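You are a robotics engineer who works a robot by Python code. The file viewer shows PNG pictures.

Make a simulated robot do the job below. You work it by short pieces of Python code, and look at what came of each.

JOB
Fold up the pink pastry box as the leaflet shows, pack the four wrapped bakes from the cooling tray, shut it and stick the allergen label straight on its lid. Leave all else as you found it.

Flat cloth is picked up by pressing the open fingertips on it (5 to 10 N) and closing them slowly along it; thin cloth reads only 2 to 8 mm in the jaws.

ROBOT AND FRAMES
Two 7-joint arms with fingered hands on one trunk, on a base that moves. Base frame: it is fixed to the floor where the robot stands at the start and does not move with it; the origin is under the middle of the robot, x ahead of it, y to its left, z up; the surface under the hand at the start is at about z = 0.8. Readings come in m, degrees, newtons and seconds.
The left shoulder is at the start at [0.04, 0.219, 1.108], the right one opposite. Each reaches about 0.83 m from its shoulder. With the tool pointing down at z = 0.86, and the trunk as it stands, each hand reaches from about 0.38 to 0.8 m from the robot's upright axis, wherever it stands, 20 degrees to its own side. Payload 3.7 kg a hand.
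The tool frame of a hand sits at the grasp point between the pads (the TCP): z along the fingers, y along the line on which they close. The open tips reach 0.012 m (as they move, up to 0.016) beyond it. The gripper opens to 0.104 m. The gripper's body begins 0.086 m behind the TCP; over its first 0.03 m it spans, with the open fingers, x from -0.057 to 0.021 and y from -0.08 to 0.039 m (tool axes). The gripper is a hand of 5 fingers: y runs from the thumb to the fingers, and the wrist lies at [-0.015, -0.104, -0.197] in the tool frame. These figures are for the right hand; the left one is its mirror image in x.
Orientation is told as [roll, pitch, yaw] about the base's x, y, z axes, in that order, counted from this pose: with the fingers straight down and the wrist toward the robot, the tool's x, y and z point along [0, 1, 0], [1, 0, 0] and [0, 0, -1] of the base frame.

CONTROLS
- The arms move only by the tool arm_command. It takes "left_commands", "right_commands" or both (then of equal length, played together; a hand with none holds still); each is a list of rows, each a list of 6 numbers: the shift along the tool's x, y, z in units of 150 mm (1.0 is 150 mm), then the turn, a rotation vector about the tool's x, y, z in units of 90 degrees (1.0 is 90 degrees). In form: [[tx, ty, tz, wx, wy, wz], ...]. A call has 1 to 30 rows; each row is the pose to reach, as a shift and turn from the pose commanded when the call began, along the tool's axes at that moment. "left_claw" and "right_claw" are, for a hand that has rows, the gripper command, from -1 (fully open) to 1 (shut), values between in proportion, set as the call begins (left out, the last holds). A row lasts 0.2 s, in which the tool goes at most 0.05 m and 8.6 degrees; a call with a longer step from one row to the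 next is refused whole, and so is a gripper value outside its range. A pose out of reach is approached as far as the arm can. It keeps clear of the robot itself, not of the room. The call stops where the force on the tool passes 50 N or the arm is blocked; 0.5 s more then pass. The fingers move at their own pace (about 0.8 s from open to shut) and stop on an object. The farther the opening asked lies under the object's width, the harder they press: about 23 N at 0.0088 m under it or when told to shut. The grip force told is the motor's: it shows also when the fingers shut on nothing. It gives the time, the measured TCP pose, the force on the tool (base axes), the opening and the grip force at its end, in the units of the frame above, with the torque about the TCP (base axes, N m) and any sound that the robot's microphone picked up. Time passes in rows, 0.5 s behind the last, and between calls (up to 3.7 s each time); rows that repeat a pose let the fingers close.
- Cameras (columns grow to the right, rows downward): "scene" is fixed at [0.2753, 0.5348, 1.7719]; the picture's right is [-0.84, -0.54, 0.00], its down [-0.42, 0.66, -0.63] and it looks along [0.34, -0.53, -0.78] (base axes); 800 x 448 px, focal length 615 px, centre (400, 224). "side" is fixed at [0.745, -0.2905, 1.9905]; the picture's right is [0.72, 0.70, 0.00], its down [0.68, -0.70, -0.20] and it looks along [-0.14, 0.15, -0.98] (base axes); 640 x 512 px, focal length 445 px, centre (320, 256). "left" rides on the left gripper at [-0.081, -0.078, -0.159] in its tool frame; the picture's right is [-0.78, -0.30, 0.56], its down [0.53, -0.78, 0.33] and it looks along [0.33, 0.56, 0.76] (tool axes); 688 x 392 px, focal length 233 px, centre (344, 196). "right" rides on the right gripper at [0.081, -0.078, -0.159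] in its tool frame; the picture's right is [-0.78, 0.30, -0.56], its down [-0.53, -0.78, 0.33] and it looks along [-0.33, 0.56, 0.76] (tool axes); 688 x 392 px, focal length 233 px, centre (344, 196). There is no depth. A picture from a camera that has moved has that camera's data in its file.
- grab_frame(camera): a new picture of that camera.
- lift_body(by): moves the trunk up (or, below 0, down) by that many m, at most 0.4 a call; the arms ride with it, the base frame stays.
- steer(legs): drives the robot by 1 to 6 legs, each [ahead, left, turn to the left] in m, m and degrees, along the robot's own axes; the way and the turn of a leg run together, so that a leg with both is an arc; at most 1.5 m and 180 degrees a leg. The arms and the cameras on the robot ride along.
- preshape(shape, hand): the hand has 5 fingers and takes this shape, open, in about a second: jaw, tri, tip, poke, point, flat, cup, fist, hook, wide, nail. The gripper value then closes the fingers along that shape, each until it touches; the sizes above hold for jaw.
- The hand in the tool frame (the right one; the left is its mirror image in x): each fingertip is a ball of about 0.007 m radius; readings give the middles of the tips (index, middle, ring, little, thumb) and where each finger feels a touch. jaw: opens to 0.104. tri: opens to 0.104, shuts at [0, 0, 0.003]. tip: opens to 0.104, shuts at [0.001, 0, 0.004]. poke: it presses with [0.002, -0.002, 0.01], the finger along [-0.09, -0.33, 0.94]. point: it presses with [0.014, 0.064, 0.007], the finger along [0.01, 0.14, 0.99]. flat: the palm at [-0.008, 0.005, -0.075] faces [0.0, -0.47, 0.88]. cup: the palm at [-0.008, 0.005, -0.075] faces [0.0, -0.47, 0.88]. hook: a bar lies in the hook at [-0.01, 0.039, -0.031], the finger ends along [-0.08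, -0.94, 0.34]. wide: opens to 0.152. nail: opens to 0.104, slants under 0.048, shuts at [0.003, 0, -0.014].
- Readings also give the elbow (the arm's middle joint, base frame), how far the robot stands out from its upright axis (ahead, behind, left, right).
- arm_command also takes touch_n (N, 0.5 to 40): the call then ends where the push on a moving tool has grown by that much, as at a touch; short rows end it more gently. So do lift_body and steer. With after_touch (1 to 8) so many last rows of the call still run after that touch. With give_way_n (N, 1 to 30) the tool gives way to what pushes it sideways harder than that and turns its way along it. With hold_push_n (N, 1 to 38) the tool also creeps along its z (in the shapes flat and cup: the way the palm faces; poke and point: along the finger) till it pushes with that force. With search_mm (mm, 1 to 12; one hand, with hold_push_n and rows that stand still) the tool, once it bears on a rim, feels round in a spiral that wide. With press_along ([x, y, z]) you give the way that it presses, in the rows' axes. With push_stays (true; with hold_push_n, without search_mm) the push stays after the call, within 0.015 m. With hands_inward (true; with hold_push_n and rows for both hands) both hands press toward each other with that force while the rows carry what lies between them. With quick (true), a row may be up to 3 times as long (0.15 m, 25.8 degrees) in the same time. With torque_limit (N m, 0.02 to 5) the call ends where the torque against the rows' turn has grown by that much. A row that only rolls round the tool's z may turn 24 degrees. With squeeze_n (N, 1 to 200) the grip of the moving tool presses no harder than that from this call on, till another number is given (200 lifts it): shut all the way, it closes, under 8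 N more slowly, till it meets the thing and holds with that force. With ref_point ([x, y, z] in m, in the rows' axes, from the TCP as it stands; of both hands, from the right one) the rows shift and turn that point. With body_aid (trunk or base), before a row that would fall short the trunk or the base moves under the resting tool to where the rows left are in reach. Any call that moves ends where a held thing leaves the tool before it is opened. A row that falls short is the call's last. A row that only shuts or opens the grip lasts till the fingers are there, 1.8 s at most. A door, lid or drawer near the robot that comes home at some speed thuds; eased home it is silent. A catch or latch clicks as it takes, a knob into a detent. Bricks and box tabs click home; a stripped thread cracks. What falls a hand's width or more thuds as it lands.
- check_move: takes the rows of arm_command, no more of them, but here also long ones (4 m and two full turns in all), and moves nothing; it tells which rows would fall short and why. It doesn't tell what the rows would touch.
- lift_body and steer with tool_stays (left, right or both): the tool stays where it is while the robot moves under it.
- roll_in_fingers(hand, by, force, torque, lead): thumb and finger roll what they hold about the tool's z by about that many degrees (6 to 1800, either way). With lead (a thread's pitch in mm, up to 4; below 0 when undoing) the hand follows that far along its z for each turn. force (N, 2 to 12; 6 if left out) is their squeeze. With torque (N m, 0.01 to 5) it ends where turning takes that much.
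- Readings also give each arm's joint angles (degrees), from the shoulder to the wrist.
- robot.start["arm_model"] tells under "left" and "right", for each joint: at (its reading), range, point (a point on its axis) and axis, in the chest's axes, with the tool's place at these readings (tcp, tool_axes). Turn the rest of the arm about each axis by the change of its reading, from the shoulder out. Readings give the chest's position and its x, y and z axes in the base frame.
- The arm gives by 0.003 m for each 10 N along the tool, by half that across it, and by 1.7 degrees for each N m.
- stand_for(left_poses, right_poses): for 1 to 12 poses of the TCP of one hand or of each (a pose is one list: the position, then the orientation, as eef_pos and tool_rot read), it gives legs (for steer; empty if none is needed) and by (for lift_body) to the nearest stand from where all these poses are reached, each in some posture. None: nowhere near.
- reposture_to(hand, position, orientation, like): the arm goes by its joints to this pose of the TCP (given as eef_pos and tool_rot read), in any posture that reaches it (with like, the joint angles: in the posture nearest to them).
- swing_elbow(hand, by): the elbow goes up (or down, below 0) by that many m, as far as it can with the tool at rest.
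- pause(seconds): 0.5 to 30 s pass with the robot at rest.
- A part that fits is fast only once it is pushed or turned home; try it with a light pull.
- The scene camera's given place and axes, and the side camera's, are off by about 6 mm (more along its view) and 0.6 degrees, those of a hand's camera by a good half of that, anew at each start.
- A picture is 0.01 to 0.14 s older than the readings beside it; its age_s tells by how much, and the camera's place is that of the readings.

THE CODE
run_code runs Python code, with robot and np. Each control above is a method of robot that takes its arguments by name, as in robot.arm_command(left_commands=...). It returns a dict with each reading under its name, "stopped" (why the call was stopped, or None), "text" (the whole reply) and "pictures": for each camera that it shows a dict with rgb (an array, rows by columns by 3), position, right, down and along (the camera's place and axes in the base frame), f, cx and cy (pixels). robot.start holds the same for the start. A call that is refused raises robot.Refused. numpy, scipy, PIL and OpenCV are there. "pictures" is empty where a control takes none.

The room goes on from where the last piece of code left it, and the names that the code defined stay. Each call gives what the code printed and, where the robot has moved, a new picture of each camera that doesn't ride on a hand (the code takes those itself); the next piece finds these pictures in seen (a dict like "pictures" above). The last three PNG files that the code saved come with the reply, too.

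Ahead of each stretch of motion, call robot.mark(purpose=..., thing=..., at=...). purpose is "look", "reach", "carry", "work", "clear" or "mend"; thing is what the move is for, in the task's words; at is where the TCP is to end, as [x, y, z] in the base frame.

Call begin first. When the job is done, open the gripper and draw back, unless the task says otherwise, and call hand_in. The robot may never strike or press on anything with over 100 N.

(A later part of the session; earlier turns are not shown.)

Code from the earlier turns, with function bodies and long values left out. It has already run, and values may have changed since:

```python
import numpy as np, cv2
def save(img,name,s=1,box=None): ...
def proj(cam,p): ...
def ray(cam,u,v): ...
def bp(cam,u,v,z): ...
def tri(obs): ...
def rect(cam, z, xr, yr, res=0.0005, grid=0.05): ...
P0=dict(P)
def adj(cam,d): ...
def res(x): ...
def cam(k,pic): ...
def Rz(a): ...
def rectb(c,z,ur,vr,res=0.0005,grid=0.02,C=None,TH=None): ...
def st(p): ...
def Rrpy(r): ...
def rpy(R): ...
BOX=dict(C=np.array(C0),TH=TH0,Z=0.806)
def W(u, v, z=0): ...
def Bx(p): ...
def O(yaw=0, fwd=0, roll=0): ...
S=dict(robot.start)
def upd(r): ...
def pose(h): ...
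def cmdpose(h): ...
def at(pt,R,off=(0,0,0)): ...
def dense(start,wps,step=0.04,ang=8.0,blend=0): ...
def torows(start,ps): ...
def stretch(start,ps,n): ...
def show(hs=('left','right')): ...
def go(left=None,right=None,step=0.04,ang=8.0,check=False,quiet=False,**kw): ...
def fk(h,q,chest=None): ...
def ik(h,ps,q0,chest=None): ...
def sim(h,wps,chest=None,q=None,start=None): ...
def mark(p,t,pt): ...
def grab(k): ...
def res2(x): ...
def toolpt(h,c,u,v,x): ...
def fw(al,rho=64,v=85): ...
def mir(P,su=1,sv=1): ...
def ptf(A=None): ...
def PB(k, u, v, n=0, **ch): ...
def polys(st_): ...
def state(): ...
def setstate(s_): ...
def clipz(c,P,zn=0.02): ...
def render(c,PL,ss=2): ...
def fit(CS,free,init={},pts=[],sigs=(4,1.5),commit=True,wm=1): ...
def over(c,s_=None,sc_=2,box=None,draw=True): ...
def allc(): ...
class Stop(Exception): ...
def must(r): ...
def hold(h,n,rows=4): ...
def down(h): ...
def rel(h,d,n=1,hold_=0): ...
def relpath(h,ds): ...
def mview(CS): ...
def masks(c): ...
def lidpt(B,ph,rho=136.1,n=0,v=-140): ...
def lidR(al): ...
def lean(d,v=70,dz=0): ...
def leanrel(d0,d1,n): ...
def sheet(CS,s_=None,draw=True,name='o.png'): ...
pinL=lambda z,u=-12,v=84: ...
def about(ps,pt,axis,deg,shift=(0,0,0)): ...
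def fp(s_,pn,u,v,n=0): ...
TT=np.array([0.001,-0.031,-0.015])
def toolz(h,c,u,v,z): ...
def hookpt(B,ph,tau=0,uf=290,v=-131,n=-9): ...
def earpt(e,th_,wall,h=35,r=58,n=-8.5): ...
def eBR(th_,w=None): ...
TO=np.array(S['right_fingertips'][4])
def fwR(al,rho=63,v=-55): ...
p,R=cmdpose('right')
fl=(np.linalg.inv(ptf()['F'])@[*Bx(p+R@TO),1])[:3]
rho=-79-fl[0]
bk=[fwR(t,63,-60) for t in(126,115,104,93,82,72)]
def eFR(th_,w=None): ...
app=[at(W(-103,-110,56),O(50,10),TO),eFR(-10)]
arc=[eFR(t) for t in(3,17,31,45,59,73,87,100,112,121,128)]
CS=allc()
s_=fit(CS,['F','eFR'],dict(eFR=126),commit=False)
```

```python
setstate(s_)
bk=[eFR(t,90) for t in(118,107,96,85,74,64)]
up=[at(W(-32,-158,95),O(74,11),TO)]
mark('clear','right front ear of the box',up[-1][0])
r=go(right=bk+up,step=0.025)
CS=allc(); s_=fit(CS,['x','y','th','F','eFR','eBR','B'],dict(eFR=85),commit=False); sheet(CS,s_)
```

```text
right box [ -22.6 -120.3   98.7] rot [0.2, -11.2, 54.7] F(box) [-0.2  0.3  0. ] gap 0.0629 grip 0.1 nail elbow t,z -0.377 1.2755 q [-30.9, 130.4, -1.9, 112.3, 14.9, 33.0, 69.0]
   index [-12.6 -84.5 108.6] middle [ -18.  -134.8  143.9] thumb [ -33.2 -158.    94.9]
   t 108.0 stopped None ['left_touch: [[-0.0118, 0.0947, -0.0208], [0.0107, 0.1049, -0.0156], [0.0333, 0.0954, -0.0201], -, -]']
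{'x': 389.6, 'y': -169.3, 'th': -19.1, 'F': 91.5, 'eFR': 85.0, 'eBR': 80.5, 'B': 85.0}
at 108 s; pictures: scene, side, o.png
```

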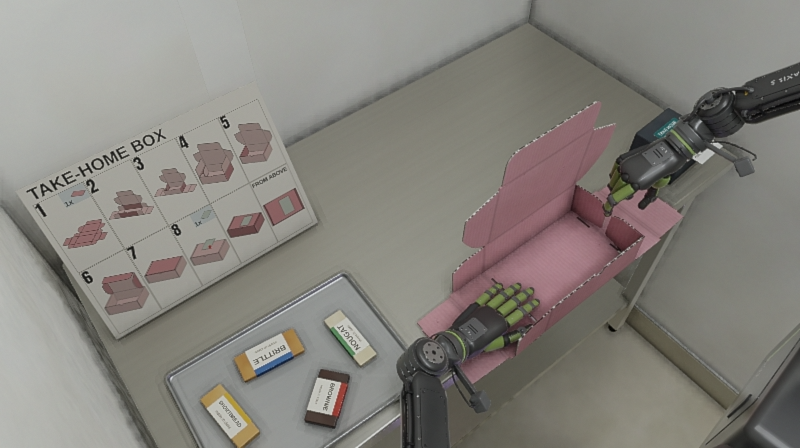

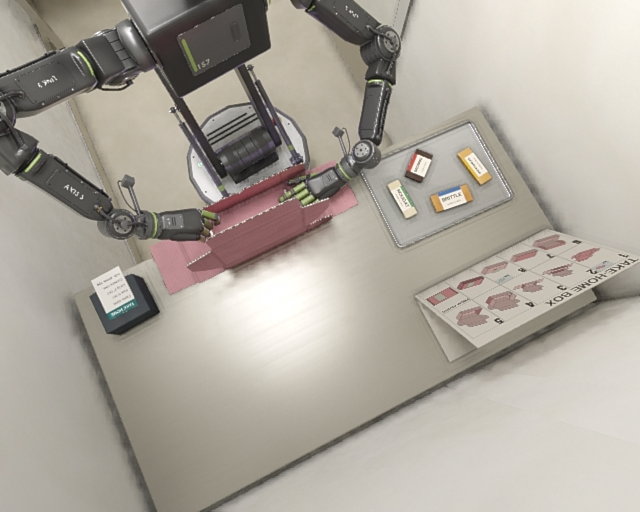

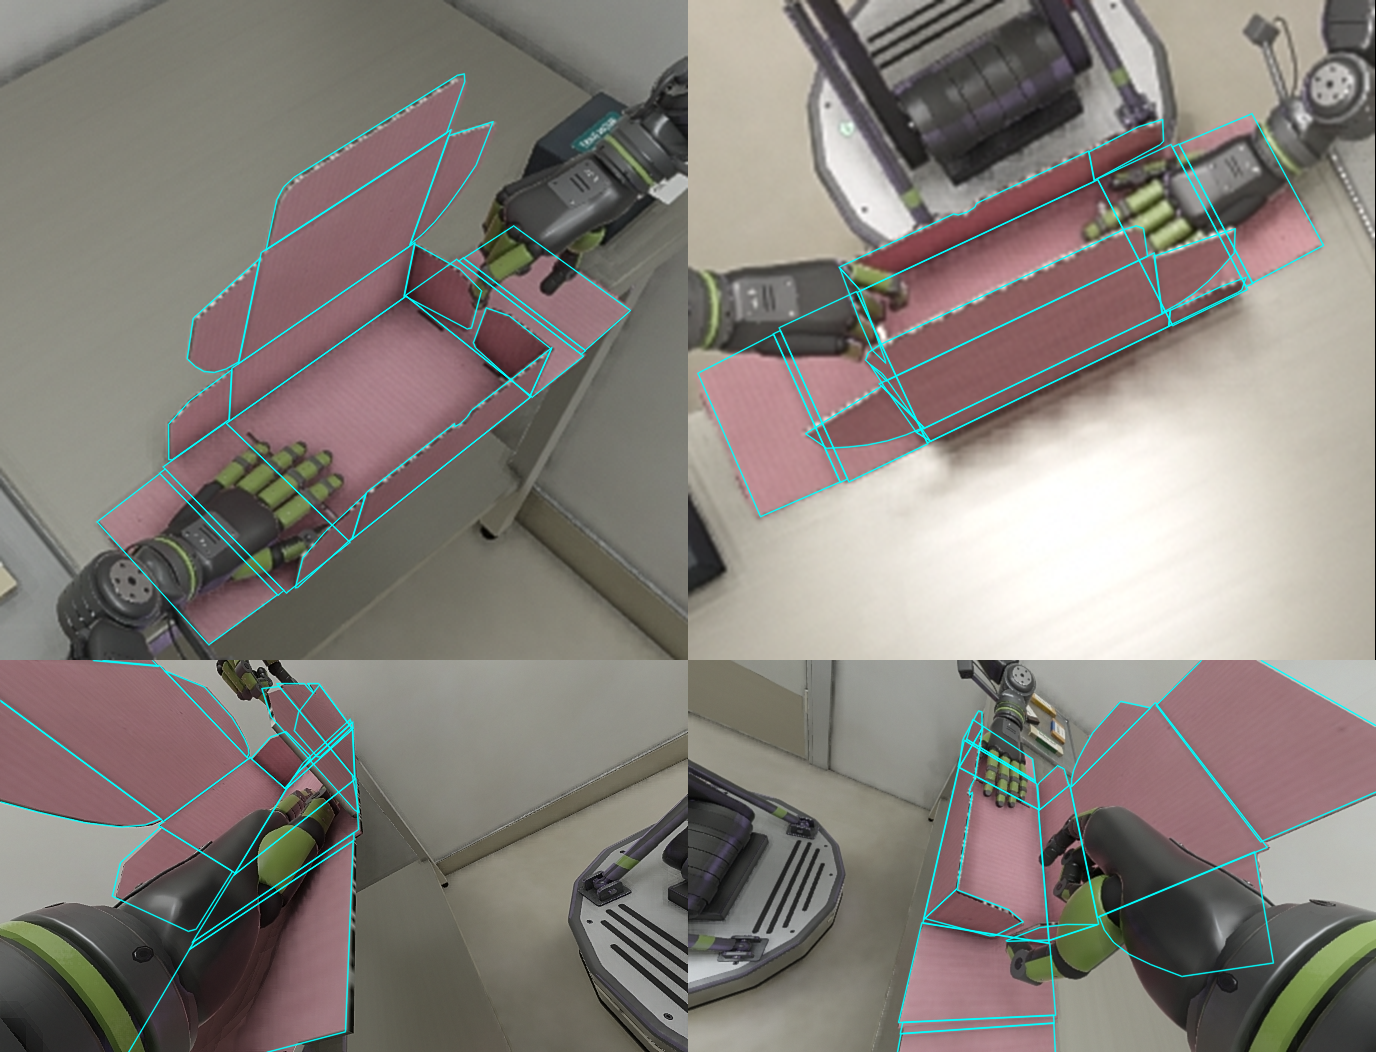

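```python
setstate({**s_,'eBR':82,'eFL':0})
sc=cam('scene',P0['scene']); sd=cam('side',P0['side']); rc=cam('right',P0['right'])
LAB={}
for n,a_,b_ in(('nl',(1403,329),(262,585)),('nr',(1445,290),(200,617)),('fl',(1307,271),(302,674)),('fr',(1352,237),(245,706))):
    p,e=tri([(sc,a_[0]/2-0.5,a_[1]/2-0.5),(sd,b_[0]/2.2-0.5,b_[1]/2.2-0.5)]); LAB[n]=p; print(n,np.round(p,4),np.round(Bx(p)),np.round(e,4))
for n,px in(('near-left foot',(1340,367)),('far-left foot',(1255,317))): print(n,np.round(Bx(bp(sc,px[0]/2,px[1]/2,0.8))))
save(over(sc,None,8,(615,95,735,195),False),'a.png'); save(over(sd,None,9,(80,255,170,345),False),'b.png')
```

```text
nl [ 0.2408 -0.4951  0.8745] [ -34. -356.   72.] [0.0004 0.0004]
nr [ 0.2206 -0.568   0.8781] [ -29. -432.   76.] [0.0007 0.0007]
fl [ 0.349  -0.5321  0.8681] [  80. -356.   66.] [0.0001 0.0001]
fr [ 0.3281 -0.6018  0.8708] [  83. -429.   69.] [0.0033 0.0033]
near-left foot [  -2. -340.   -2.]
far-left foot [ 100. -328.   -2.]
at 108 s; pictures: a.png, b.png
```

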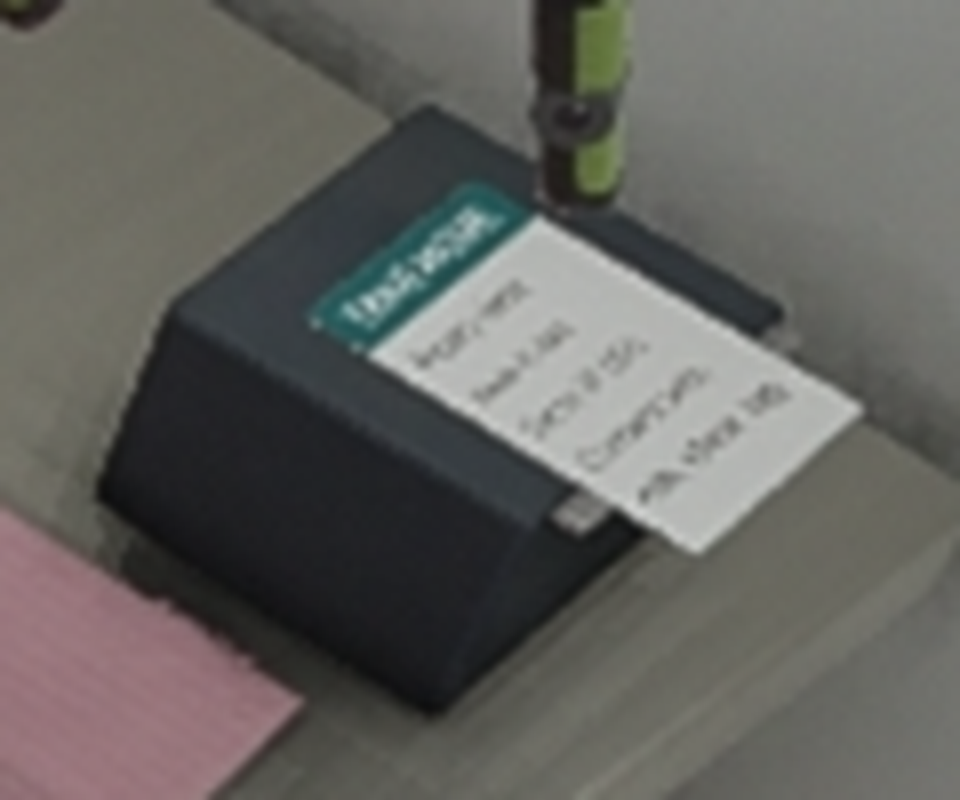

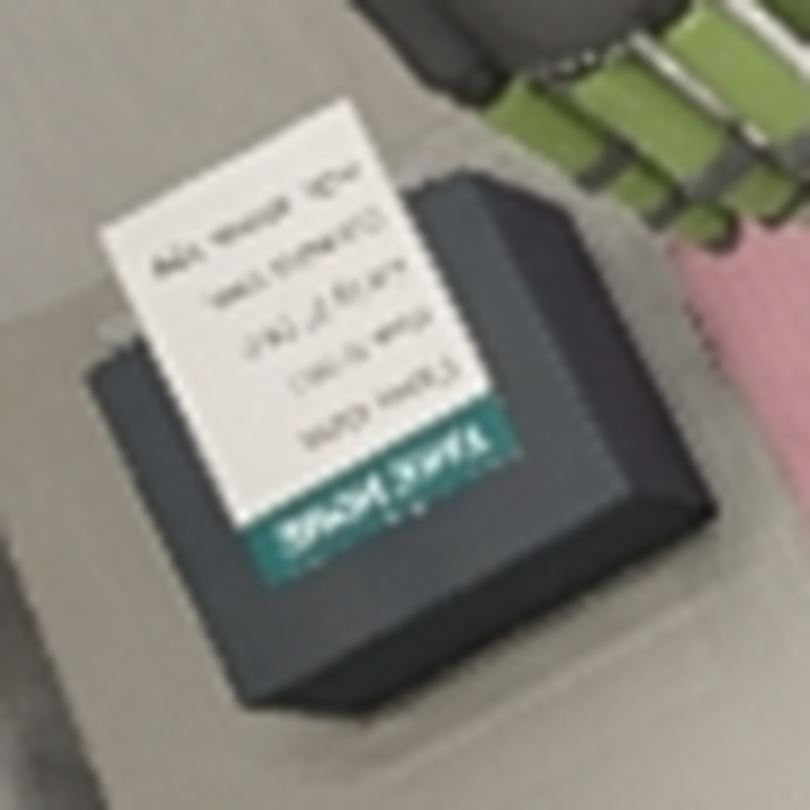

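```python
def sidept(sd_,s,t,i=None,uf=-60,d=14,n=-9.5):
    sv=1 if sd_=='L' else -1; i=t if i is None else i
    return W(*PB('i'+sd_,uf,sv*(284-d),n,**{'s'+sd_:s,'t'+sd_:t,'i'+sd_:i}))
Rs=O(45,26)
app=[at(W(-70,-245,75),O(58,18),TT),at(W(-98,-296,20),Rs,TT),at(W(-92,-296,-15),Rs,TT),at(W(-61,-270,-15),Rs,TT)]
go(right=app,check=True); sim('right',app)
mark('reach','right side panel of the box',app[-1][0])
must(go(right=app,right_claw=0.12,step=0.03)); print(S['right_fingertips'][4])
CS=allc(); sheet(CS)
```

```text
8 rows: every row is in reach
right fingertips at the last pose, as now bent (base frame): [[0.306, -0.377, 0.806], [0.259, -0.411, 0.828], [0.26, -0.428, 0.834], [0.262, -0.44, 0.839], [0.244, -0.408, 0.774]]
right [ -9. 116. -32. 112.  20.  33.  57.] err 0.0 elbow [-0.05 -0.44  1.24] t -0.43
right [  2. 109. -57. 108.  42.  39.  30.] err 0.0 elbow [-0.08 -0.45  1.2 ] t -0.45
right [  1. 102. -56. 104.  39.  37.  30.] err 0.0 elbow [-0.08 -0.46  1.16] t -0.46
right [  0.  97. -47. 104.  31.  29.  39.] err 0.0 elbow [-0.08 -0.46  1.13] t -0.46
right box [ -34.  -248.8  -15.7] rot [-0.1, -26.2, 26.1] F(box) [ 0.1 -0.8 -0.3] gap 0.0443 grip 0.1 nail elbow t,z -0.465 1.1255 q [13.2, 96.0, -58.2, 104.1, 25.7, 27.7, 42.5]
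   index [ -20.  -233.6   10.1] middle [ -45.  -271.6   24.7] thumb [ -58.5 -271.4  -16. ]
   t 110.7 stopped None ['left_touch: [[-0.0126, 0.0943, -0.0214], [0.0108, 0.1042, -0.0147], [0.033, 0.0949, -0.02], -, -]', 'right_touch: [-, -, -, -, [0.0015, -0.0413, -0.0367]]']
[0.0015, -0.03, -0.0144]
at 111 s; pictures: scene, side, o.png
```

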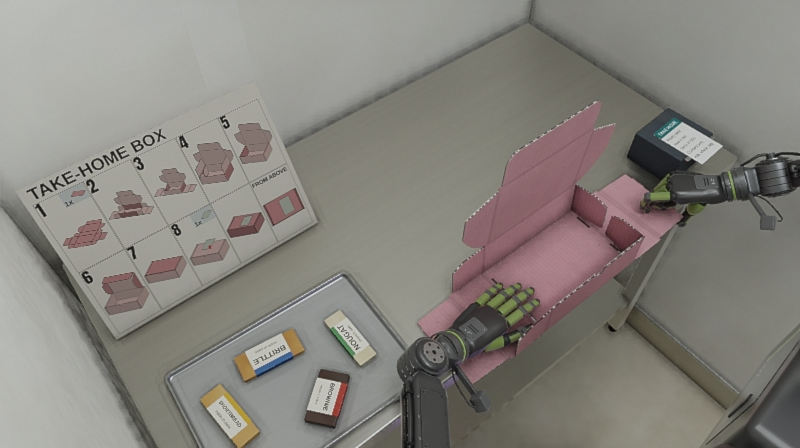

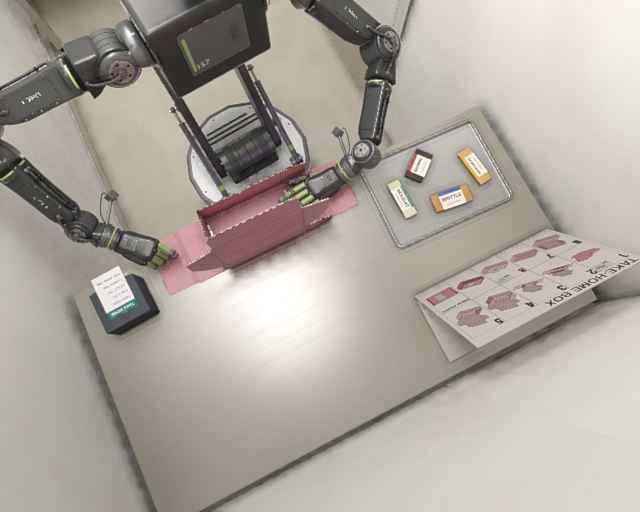

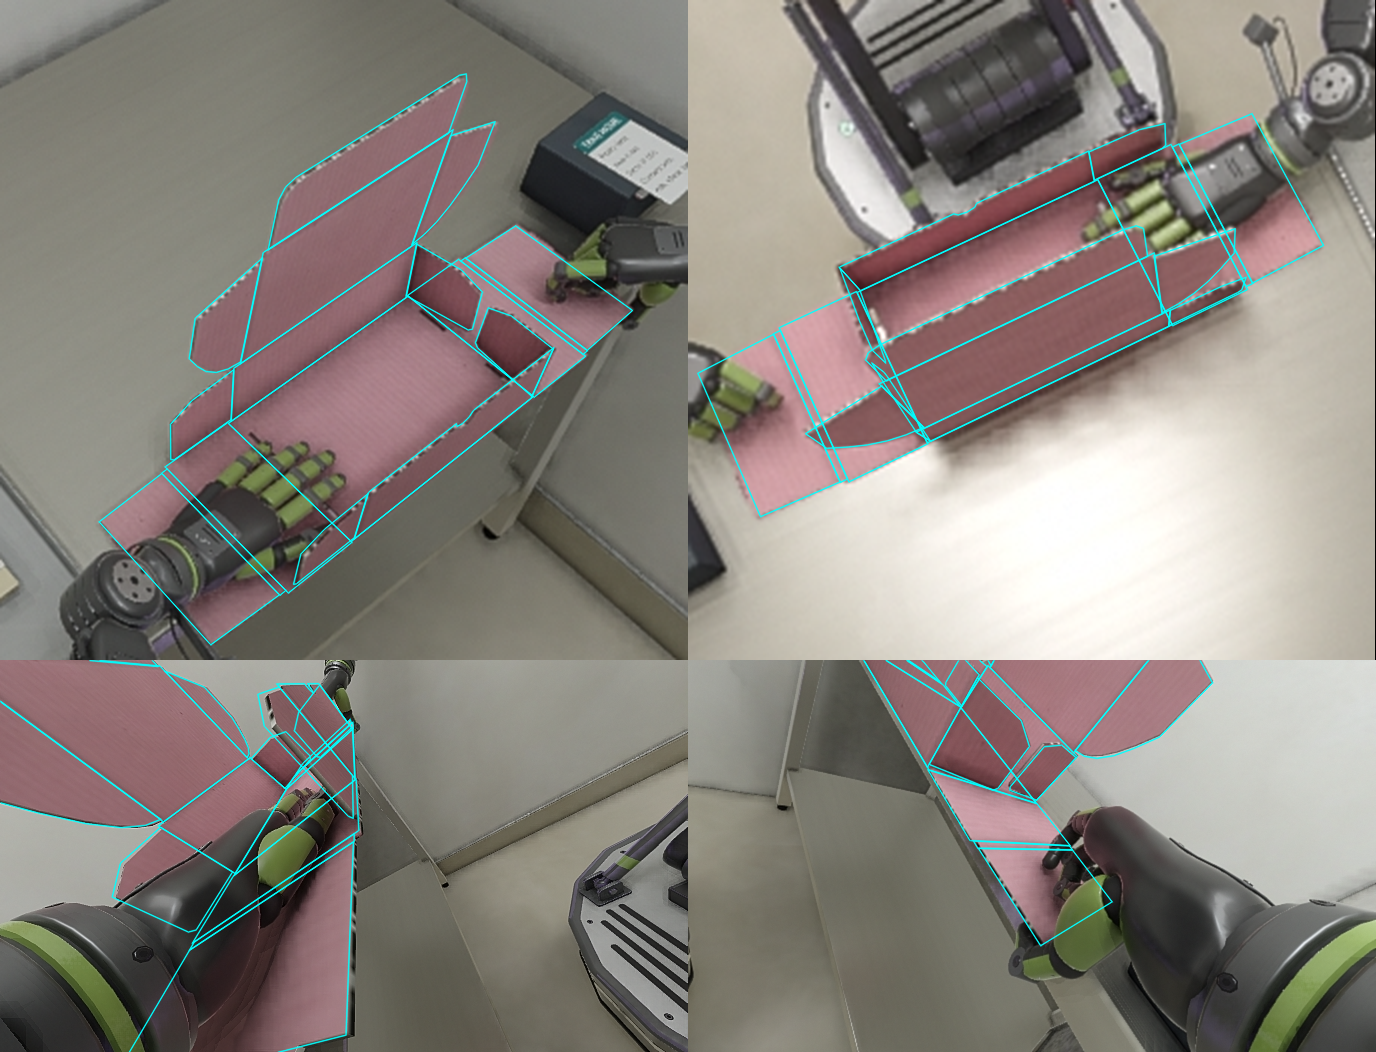

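```python
def sR(s,t,uf=-55,d=13):
    al=s+2*t
    return at(sidept('R',s,t,uf=uf,d=d),O(np.interp(al,[0,30,90,190],[45,50,70,76]),np.interp(al,[0,60,118,150,195],[26,24,16,6,-12])),TT)
seq=[(0,0,-59),(3,3,-59),(8,6,-58),(15,9,-57),(24,11,-55),(35,12,-53),(46,12,-51),(57,13,-50),(68,13,-49),(79,14,-48),(88,15,-47)]
arc=[sR(*x) for x in seq]
mark('work','fold up the right side wall',arc[-1][0])
r=go(right=arc+arc[-1:],step=0.035)
CS=allc(); s_=fit(CS,['x','y','th','sR','tR','iR','B','F'],dict(sR=88,tR=15,iR=15,eFR=90,eBR=89),commit=False); sheet(CS,s_)
```

```text
right box [-33.8 -69.5 138. ] rot [-0.1, -15.7, 52.4] F(box) [-0.2 -0.9  1. ] gap 0.0457 grip 0.1 nail elbow t,z -0.395 1.266 q [-26.4, 125.3, 6.1, 120.3, 4.7, 25.0, 85.5]
   index [-26.6 -45.5 159.6] middle [-31.1 -87.4 182.1] thumb [ -45.8 -101.4  144.4]
   t 113.6 stopped None ['left_touch: [[-0.0122, 0.0946, -0.0205], [0.0108, 0.1042, -0.0177], -, -, [-0.0359, 0.0331, -0.0498]]', 'right_touch: [-, -, -, -, [0.0072, -0.026, -0.0084]]']
{'x': 388.9, 'y': -169.9, 'th': -19.1, 'sR': 88.8, 'tR': 13.0, 'iR': 19.2, 'B': 85.0, 'F': 88.6}
at 114 s; pictures: scene, side, o.png
```

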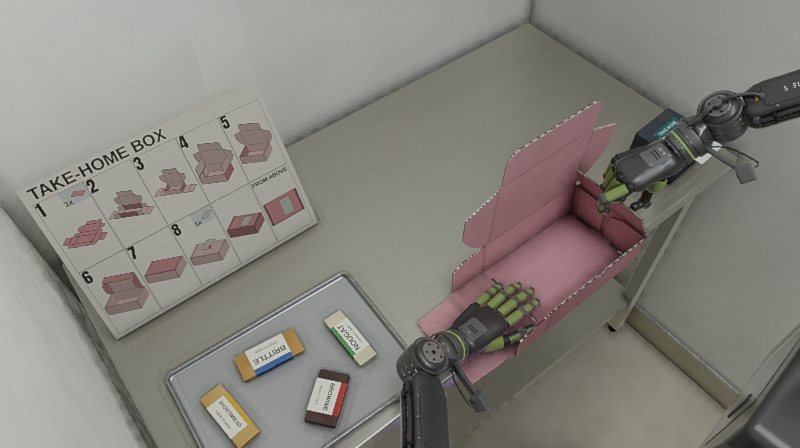

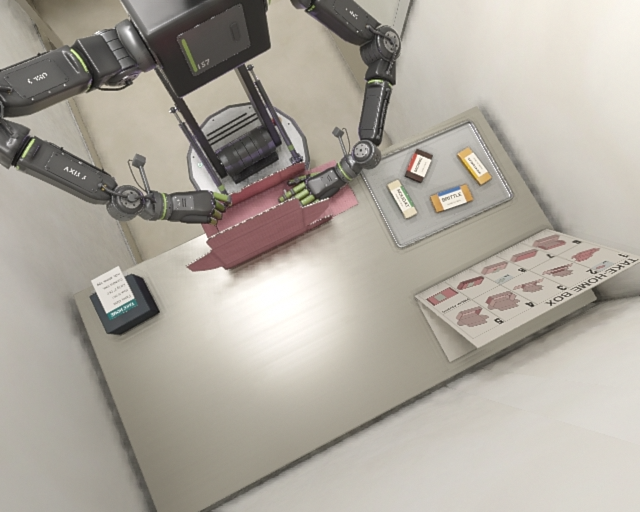

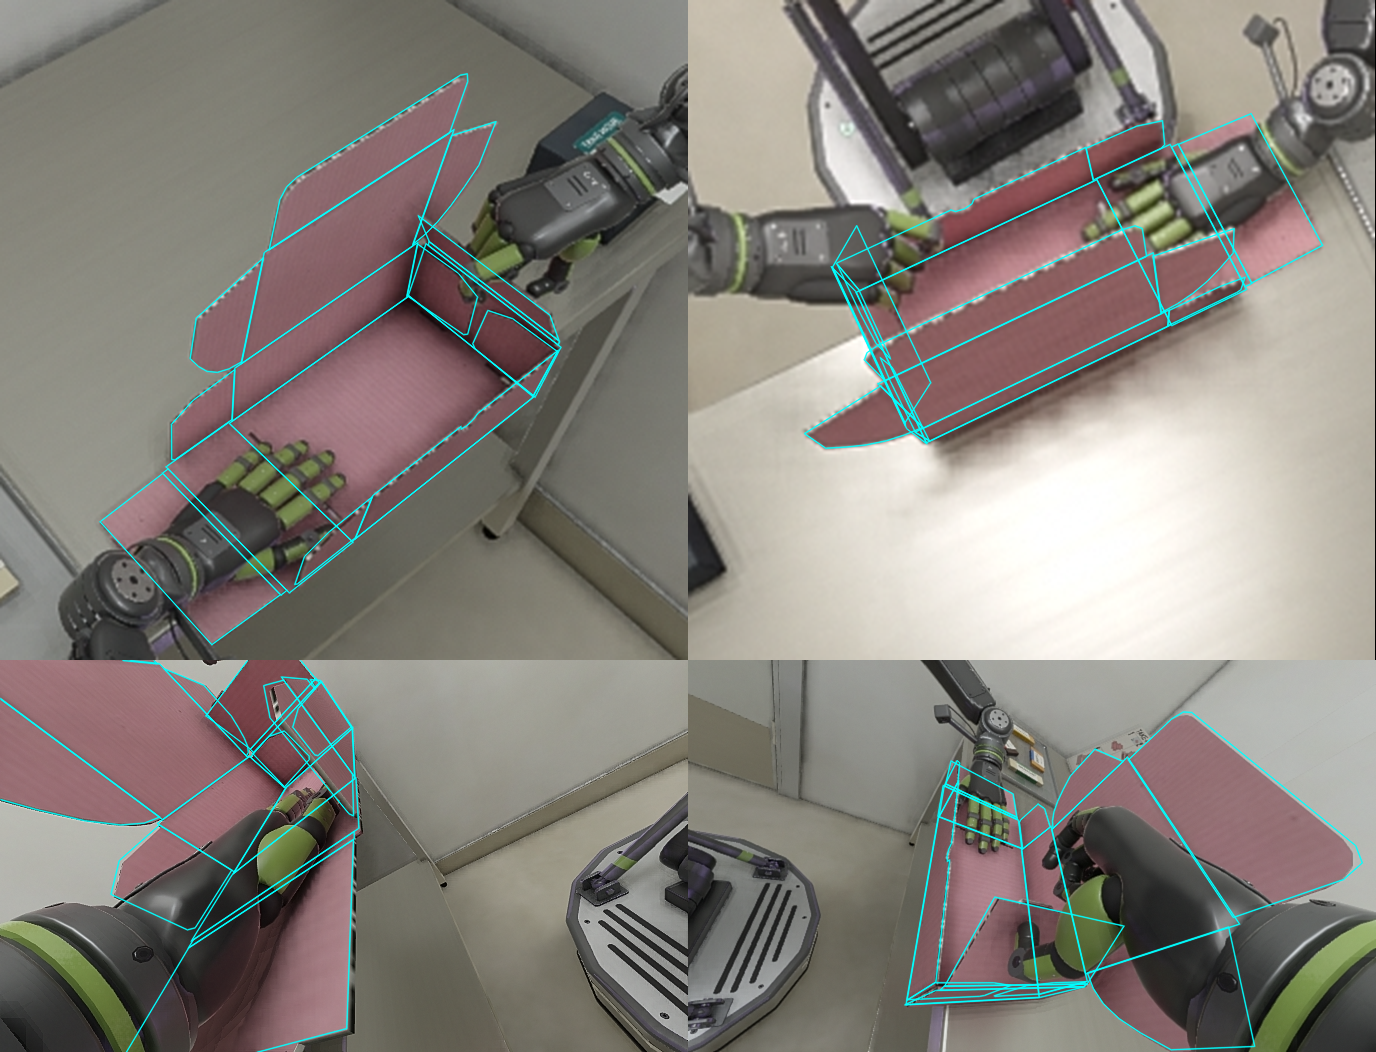

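```python
setstate(s_)
arc=[sR(90,t,-46,14) for t in(21,28,35,42,48,54)]
mark('work','roll the right side wall inward',arc[-1][0])
r=go(right=arc+arc[-1:],step=0.03)
CS=allc(); s_=fit(CS,['sR','tR','iR','B','F'],dict(sR=90,tR=54,iR=54),commit=False); sheet(CS,s_,name='a.png')
bk=[sR(s,t,-46,14) for s,t in((90,47),(87,41),(80,36),(72,31),(64,26),(56,21),(48,16))]
mark('clear','right side wall of the box',bk[-1][0])
r=go(right=bk,step=0.03)
CS=allc(); s_=fit(CS,['x','y','th','sR','tR','iR','B','F'],dict(sR=54,tR=22,iR=22,eFR=85,eBR=83),commit=False); sheet(CS,s_,name='b.png')
```

```text
right box [-41.6 -28.   53. ] rot [0.0, 12.1, 57.4] F(box) [ 0.  -0.4  1.4] gap 0.0456 grip 0.0 nail elbow t,z -0.288 1.2755 q [-47.5, 147.3, 23.8, 117.3, -46.5, 20.4, 144.7]
   index [-34.9   3.5  60.4] middle [-32.1 -23.8  99.5] thumb [-49.3 -53.3  74.5]
   t 115.5 stopped None ['left_touch: [[-0.0116, 0.095, -0.0211], [0.0115, 0.1052, -0.0159], [0.0327, 0.0961, -0.0197], -, -]', 'right_touch: [-, -, -, -, [-0.0019, -0.0246, -0.0059]]']
{'sR': 88.9, 'tR': 78.3, 'iR': 54.5, 'B': 85.7, 'F': 88.6}
right box [ -30.2 -169.6  119.3] rot [0.1, -21.4, 47.2] F(box) [1.1 0.2 0.9] gap 0.0447 grip 0.0 nail elbow t,z -0.465 1.0716 q [-29.4, 82.0, 26.7, 111.8, -50.0, 51.0, 120.0]
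   index [ -21.8 -148.5  143.2] middle [ -30.8 -191.6  161.5] thumb [ -44.4 -199.5  122.2]
   t 118.2 stopped None ['left_touch: [[-0.0111, 0.0942, -0.0206], [0.0115, 0.1038, -0.0169], [0.0321, 0.0947, -0.0198], -, -]', 'right_touch: [[-0.0044, 0.0264, -0.0072], -, -, -, -]']
{'x': 388.5, 'y': -170.2, 'th': -19.0, 'sR': 41.6, 'tR': 70.6, 'iR': -5.4, 'B': 85.3, 'F': 88.4}
at 118 s; pictures: scene, side, a.png, b.png
```

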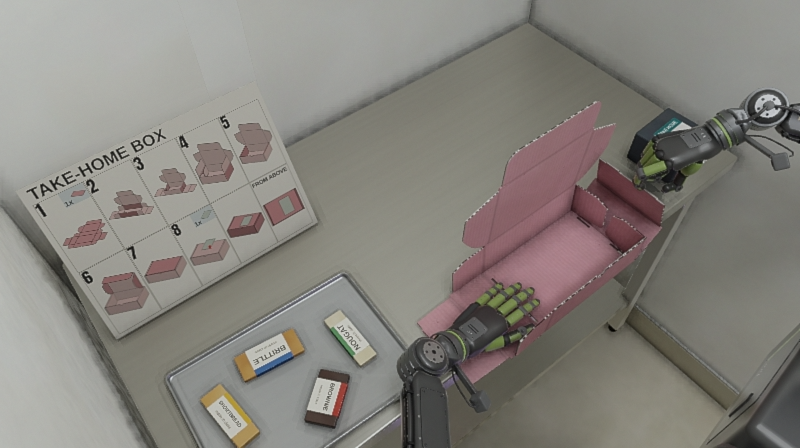

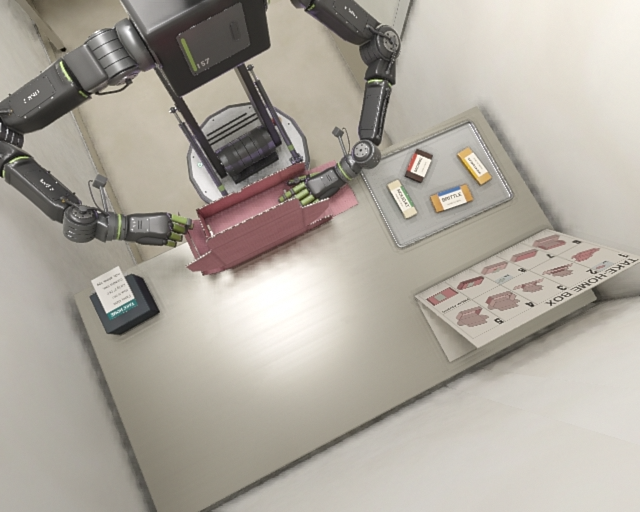

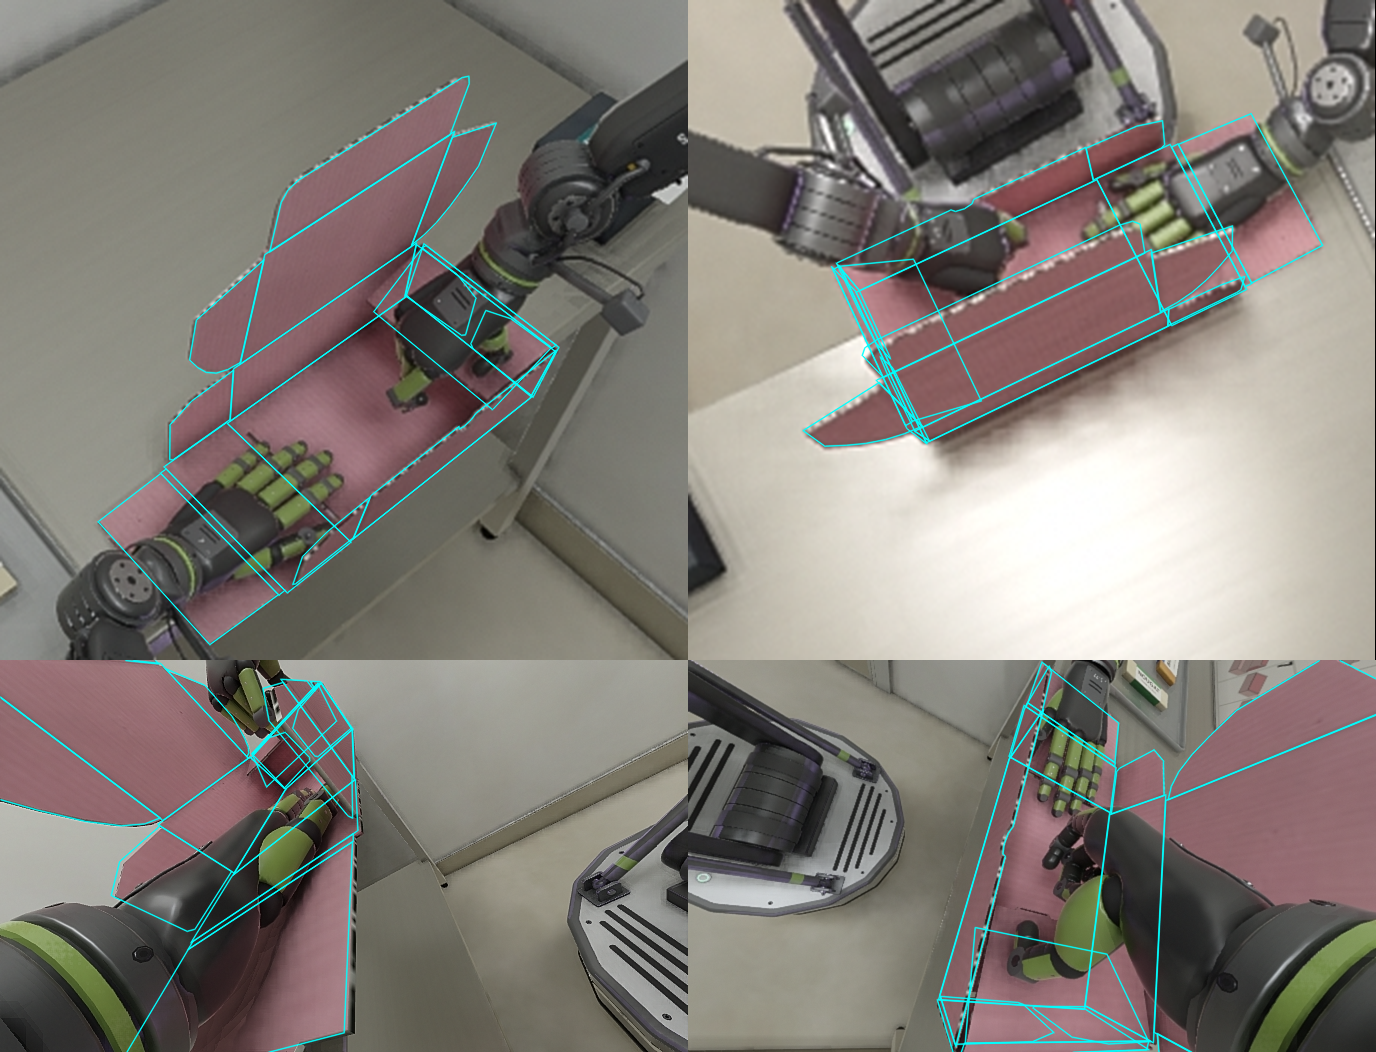

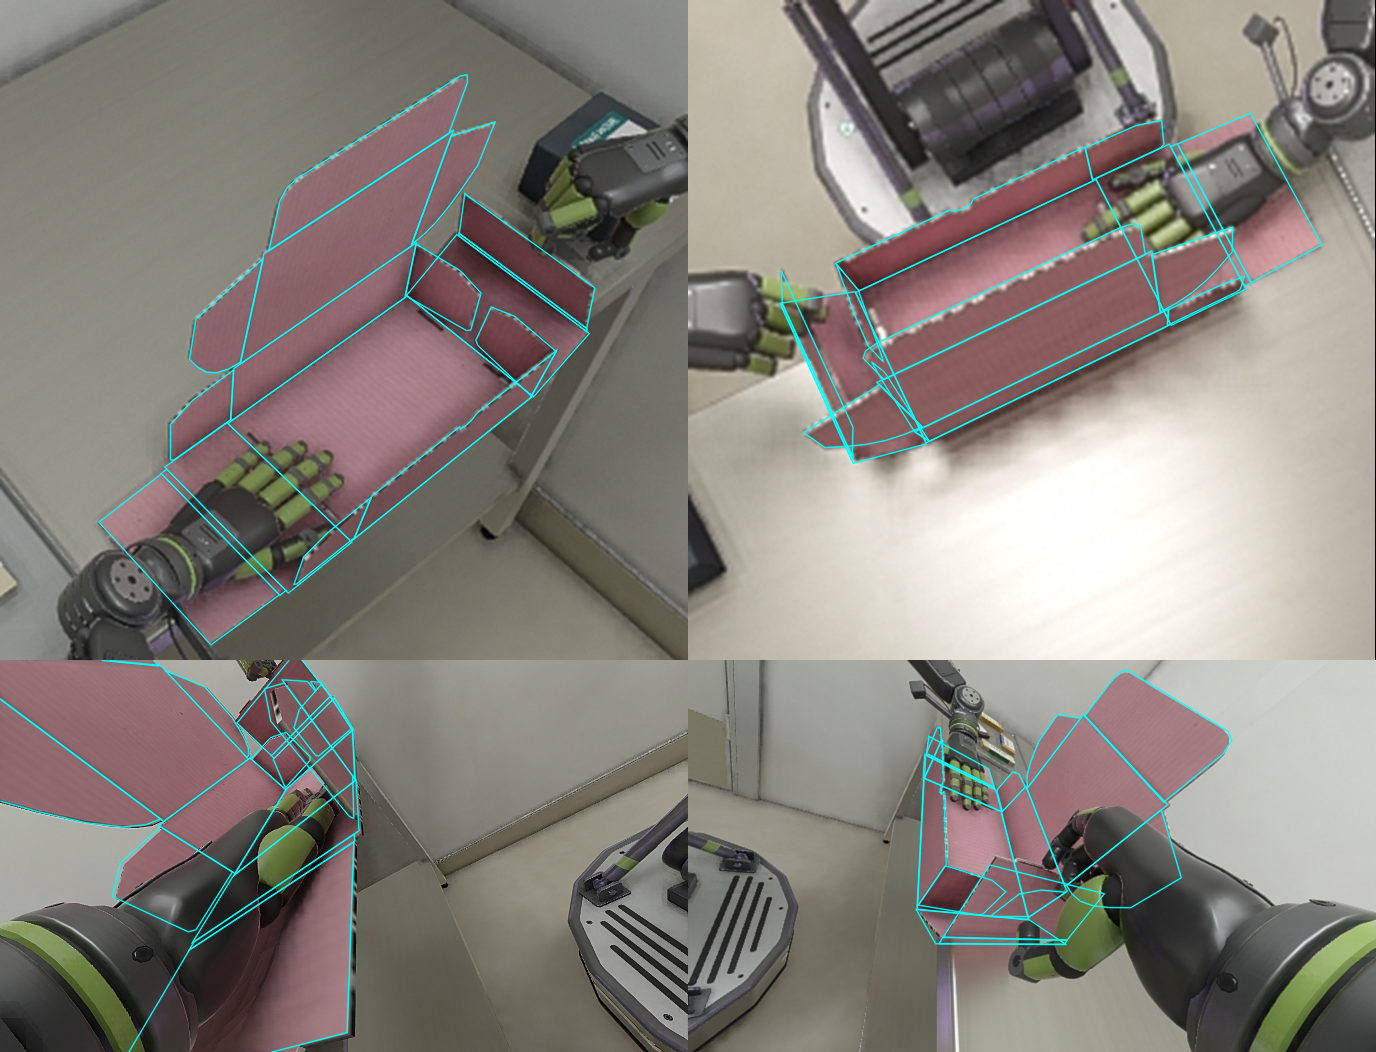

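```python
setstate({**s_,'tR':34,'iR':31,'sR':44})
JM=np.array([-0.011,0.059,0.004])
p,R=cmdpose('right')
wr=[(p+[0,0,0.022],R),at(W(-4,-205,150),O(90,12),JM)]
go(right=wr,check=True)
mark('reach','right inner wall of the box',wr[-1][0])
must(go(right=wr,step=0.03))
upd(robot.preshape(shape='jaw',hand='right')); show(['right'])
CS=allc(); s_=fit(CS,['x','y','th','sR','tR','iR'],commit=False); sheet(CS,s_)
print(Bx(fp(s_,'iR',0,-284)),Bx(fp(s_,'iR',0,-208)))
```

```text
5 rows: every row is in reach
right fingertips at the last pose, as now bent (base frame): [[0.296, -0.389, 0.962], [0.293, -0.43, 0.988], [0.306, -0.44, 0.995], [0.317, -0.446, 1.001], [0.277, -0.445, 0.951]]
right box [ -14.1 -261.8  140.3] rot [0.0, -12.3, 71.2] F(box) [-0.3  0.2  0.6] gap 0.0446 grip 0.0 nail elbow t,z -0.441 1.1613 q [-42.5, 104.1, 30.8, 82.2, -27.6, 79.1, 85.0]
   index [ -15.  -235.6  160.3] middle [  -5.7 -275.2  185.3] thumb [ -15.  -294.   148.4]
   t 119.8 stopped None ['left_touch: [[-0.0123, 0.0934, -0.0194], [0.0102, 0.1044, -0.0153], [0.0322, 0.0956, -0.0192], -, -]']
right box [ -14.  -261.7  140.1] rot [0.0, -12.3, 71.2] F(box) [-0.1 -0.4 -0.2] gap 0.0945 grip 0.0 jaw elbow t,z -0.441 1.1625 q [-42.4, 104.0, 30.8, 82.3, -27.7, 79.0, 85.2]
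   index [ -20.  -206.5  148.4] middle [  -3.1 -206.7  147.1] thumb [ -14.2 -318.1  125.9]
   t 120.7 stopped None ['left_touch: [[-0.0116, 0.0945, -0.0207], [0.0109, 0.1034, -0.0162], [0.0328, 0.0971, -0.0184], -, -]']
{'x': 388.7, 'y': -170.3, 'th': -19.1, 'sR': 47.7, 'tR': 55.3, 'iR': 9.1}
[ 9.37277381e-02 -1.45424968e+02  1.34567954e+02] [ 6.75876260e-02 -1.74049769e+02  6.41646862e+01]
at 121 s; pictures: scene, side, o.png
```

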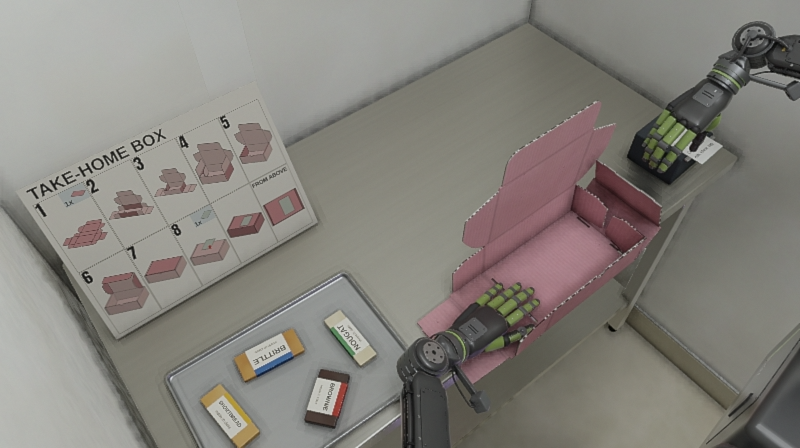

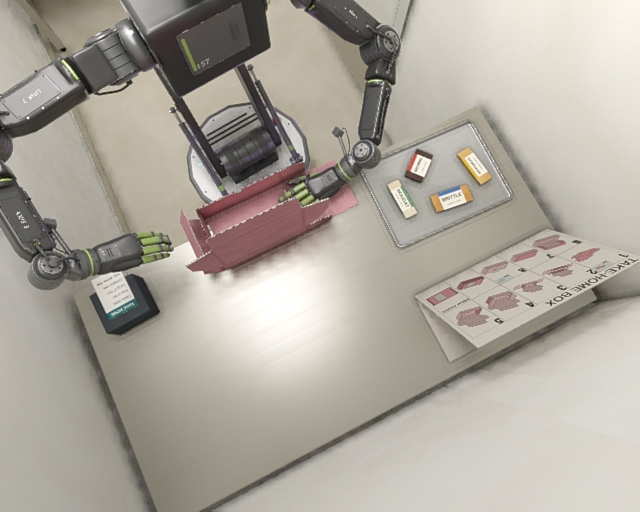

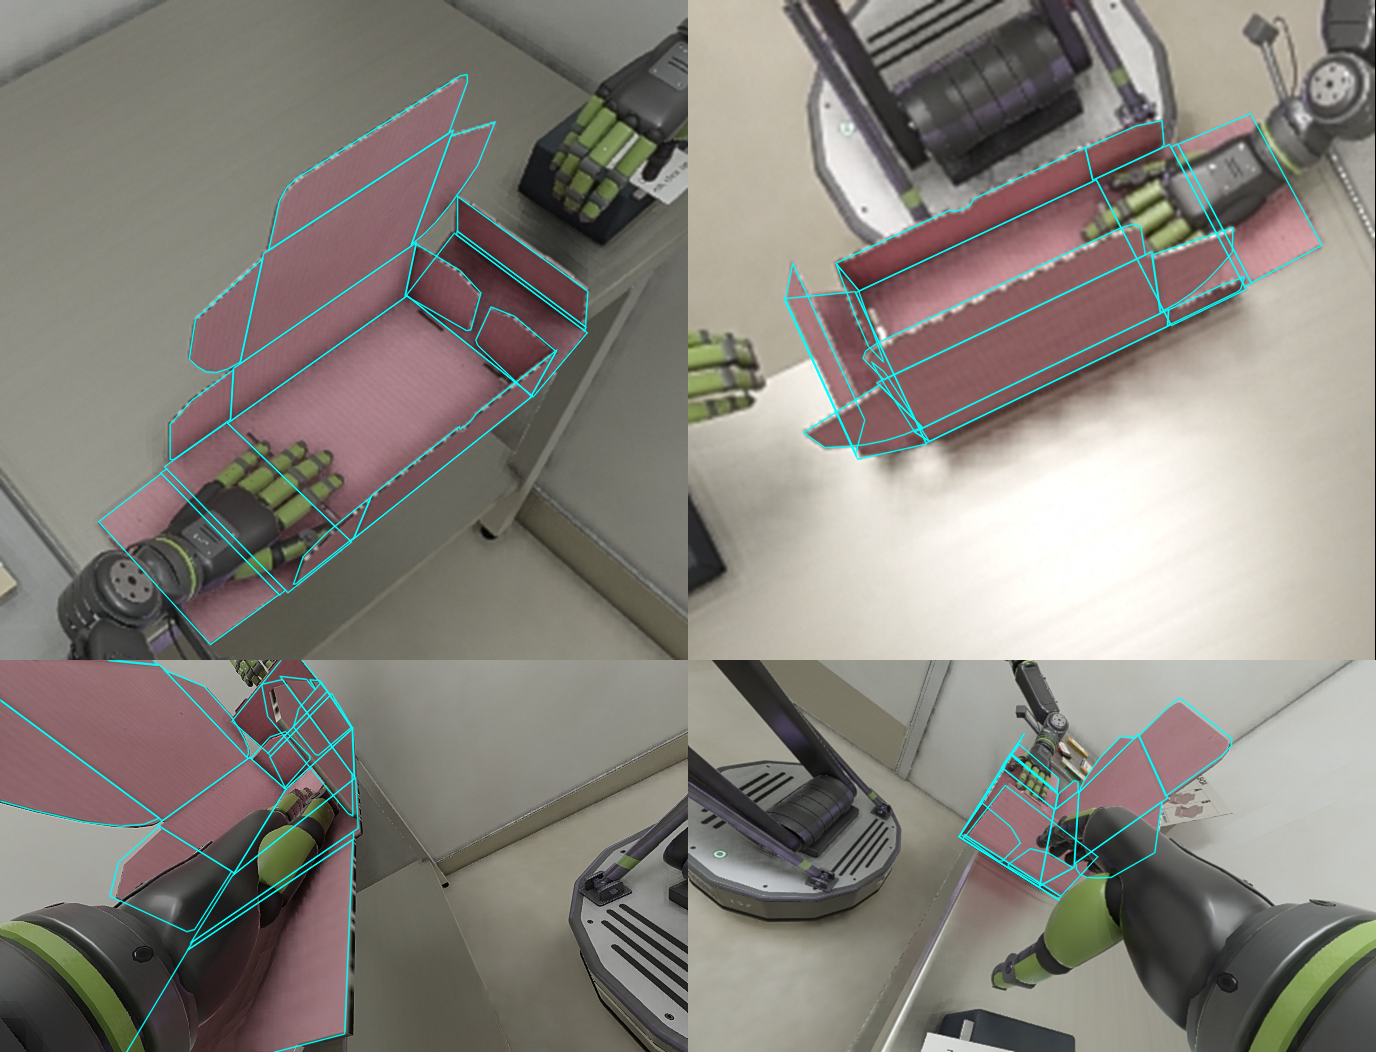

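```python
setstate({**s_,'tR':34,'iR':30})
JM66=np.array([-0.011,0.040,0.0035])
def rollR(s,ti,pt,d=13,n=-9): return at(sidept('R',s,ti/2,uf=-4,d=d,n=n),O(90,pt),JM66)
app=[rollR(48,64,14,n=-24)]
arc=[rollR(s,ti,pt) for s,ti,pt in((48,64,14),(56,69,14),(64,75,14),(72,80,14),(80,85,14),(87,90,14),(90,97,13),(90,106,12))]
print([np.round(Bx(a_[0]+a_[1]@JM66)) for a_ in arc],np.round(Bx(arc[-1][0]+arc[-1][1]@[0,-0.04,0.003])))
go(right=app+arc+[(W(-15,-120.5,30),O(90,0))],check=True)
mark('work','roll the right side wall inward',arc[-1][0])
r=go(right=app+arc,step=0.025,right_claw=-0.27); print(S['right_fingertips'])
CS=allc(); sheet(CS,{**state(),'sR':89,'tR':53,'iR':53,'eFR':90,'eBR':90})
```

```text
[array([  -4., -161.,  126.]), array([  -4., -138.,  128.]), array([  -4., -114.,  125.]), array([ -4., -93., 118.]), array([ -4., -75., 107.]), array([ -4., -60.,  95.]), array([ -4., -55.,  83.]), array([ -4., -55.,  73.])] [ -15. -133.   57.]
12 rows: every row is in reach
right fingertips at the last pose, as now bent (base frame): [[0.347, -0.223, 0.828], [0.363, -0.229, 0.827], [0.38, -0.233, 0.831], [0.392, -0.244, 0.848], [0.314, -0.338, 0.831]]
right box [-16.1 -96.4  67.8] rot [0.1, -12.2, 70.6] F(box) [ 0.4 -0.2  1.7] gap 0.0665 grip 0.1 jaw elbow t,z -0.405 1.1847 q [-57.0, 118.4, 32.2, 102.4, -19.1, 44.5, 86.8]
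   index [-22.2 -56.4  73.3] middle [ -5.3 -55.9  72.3] thumb [ -16.7 -136.    56.1]
   t 125.6 stopped None ['left_touch: [[-0.0127, 0.094, -0.0211], [0.011, 0.1039, -0.0156], [0.033, 0.0966, -0.0195], -, -]', 'right_touch: [-, [-0.0117, 0.0399, 0.012], -, -, -]']
[[0.0063, 0.0402, 0.0031], [-0.0106, 0.0406, 0.0042], [-0.0282, 0.0413, 0.0], [-0.0424, 0.0432, -0.0118], [0.0004, -0.0412, 0.0031]]
at 126 s; pictures: scene, side, o.png
```

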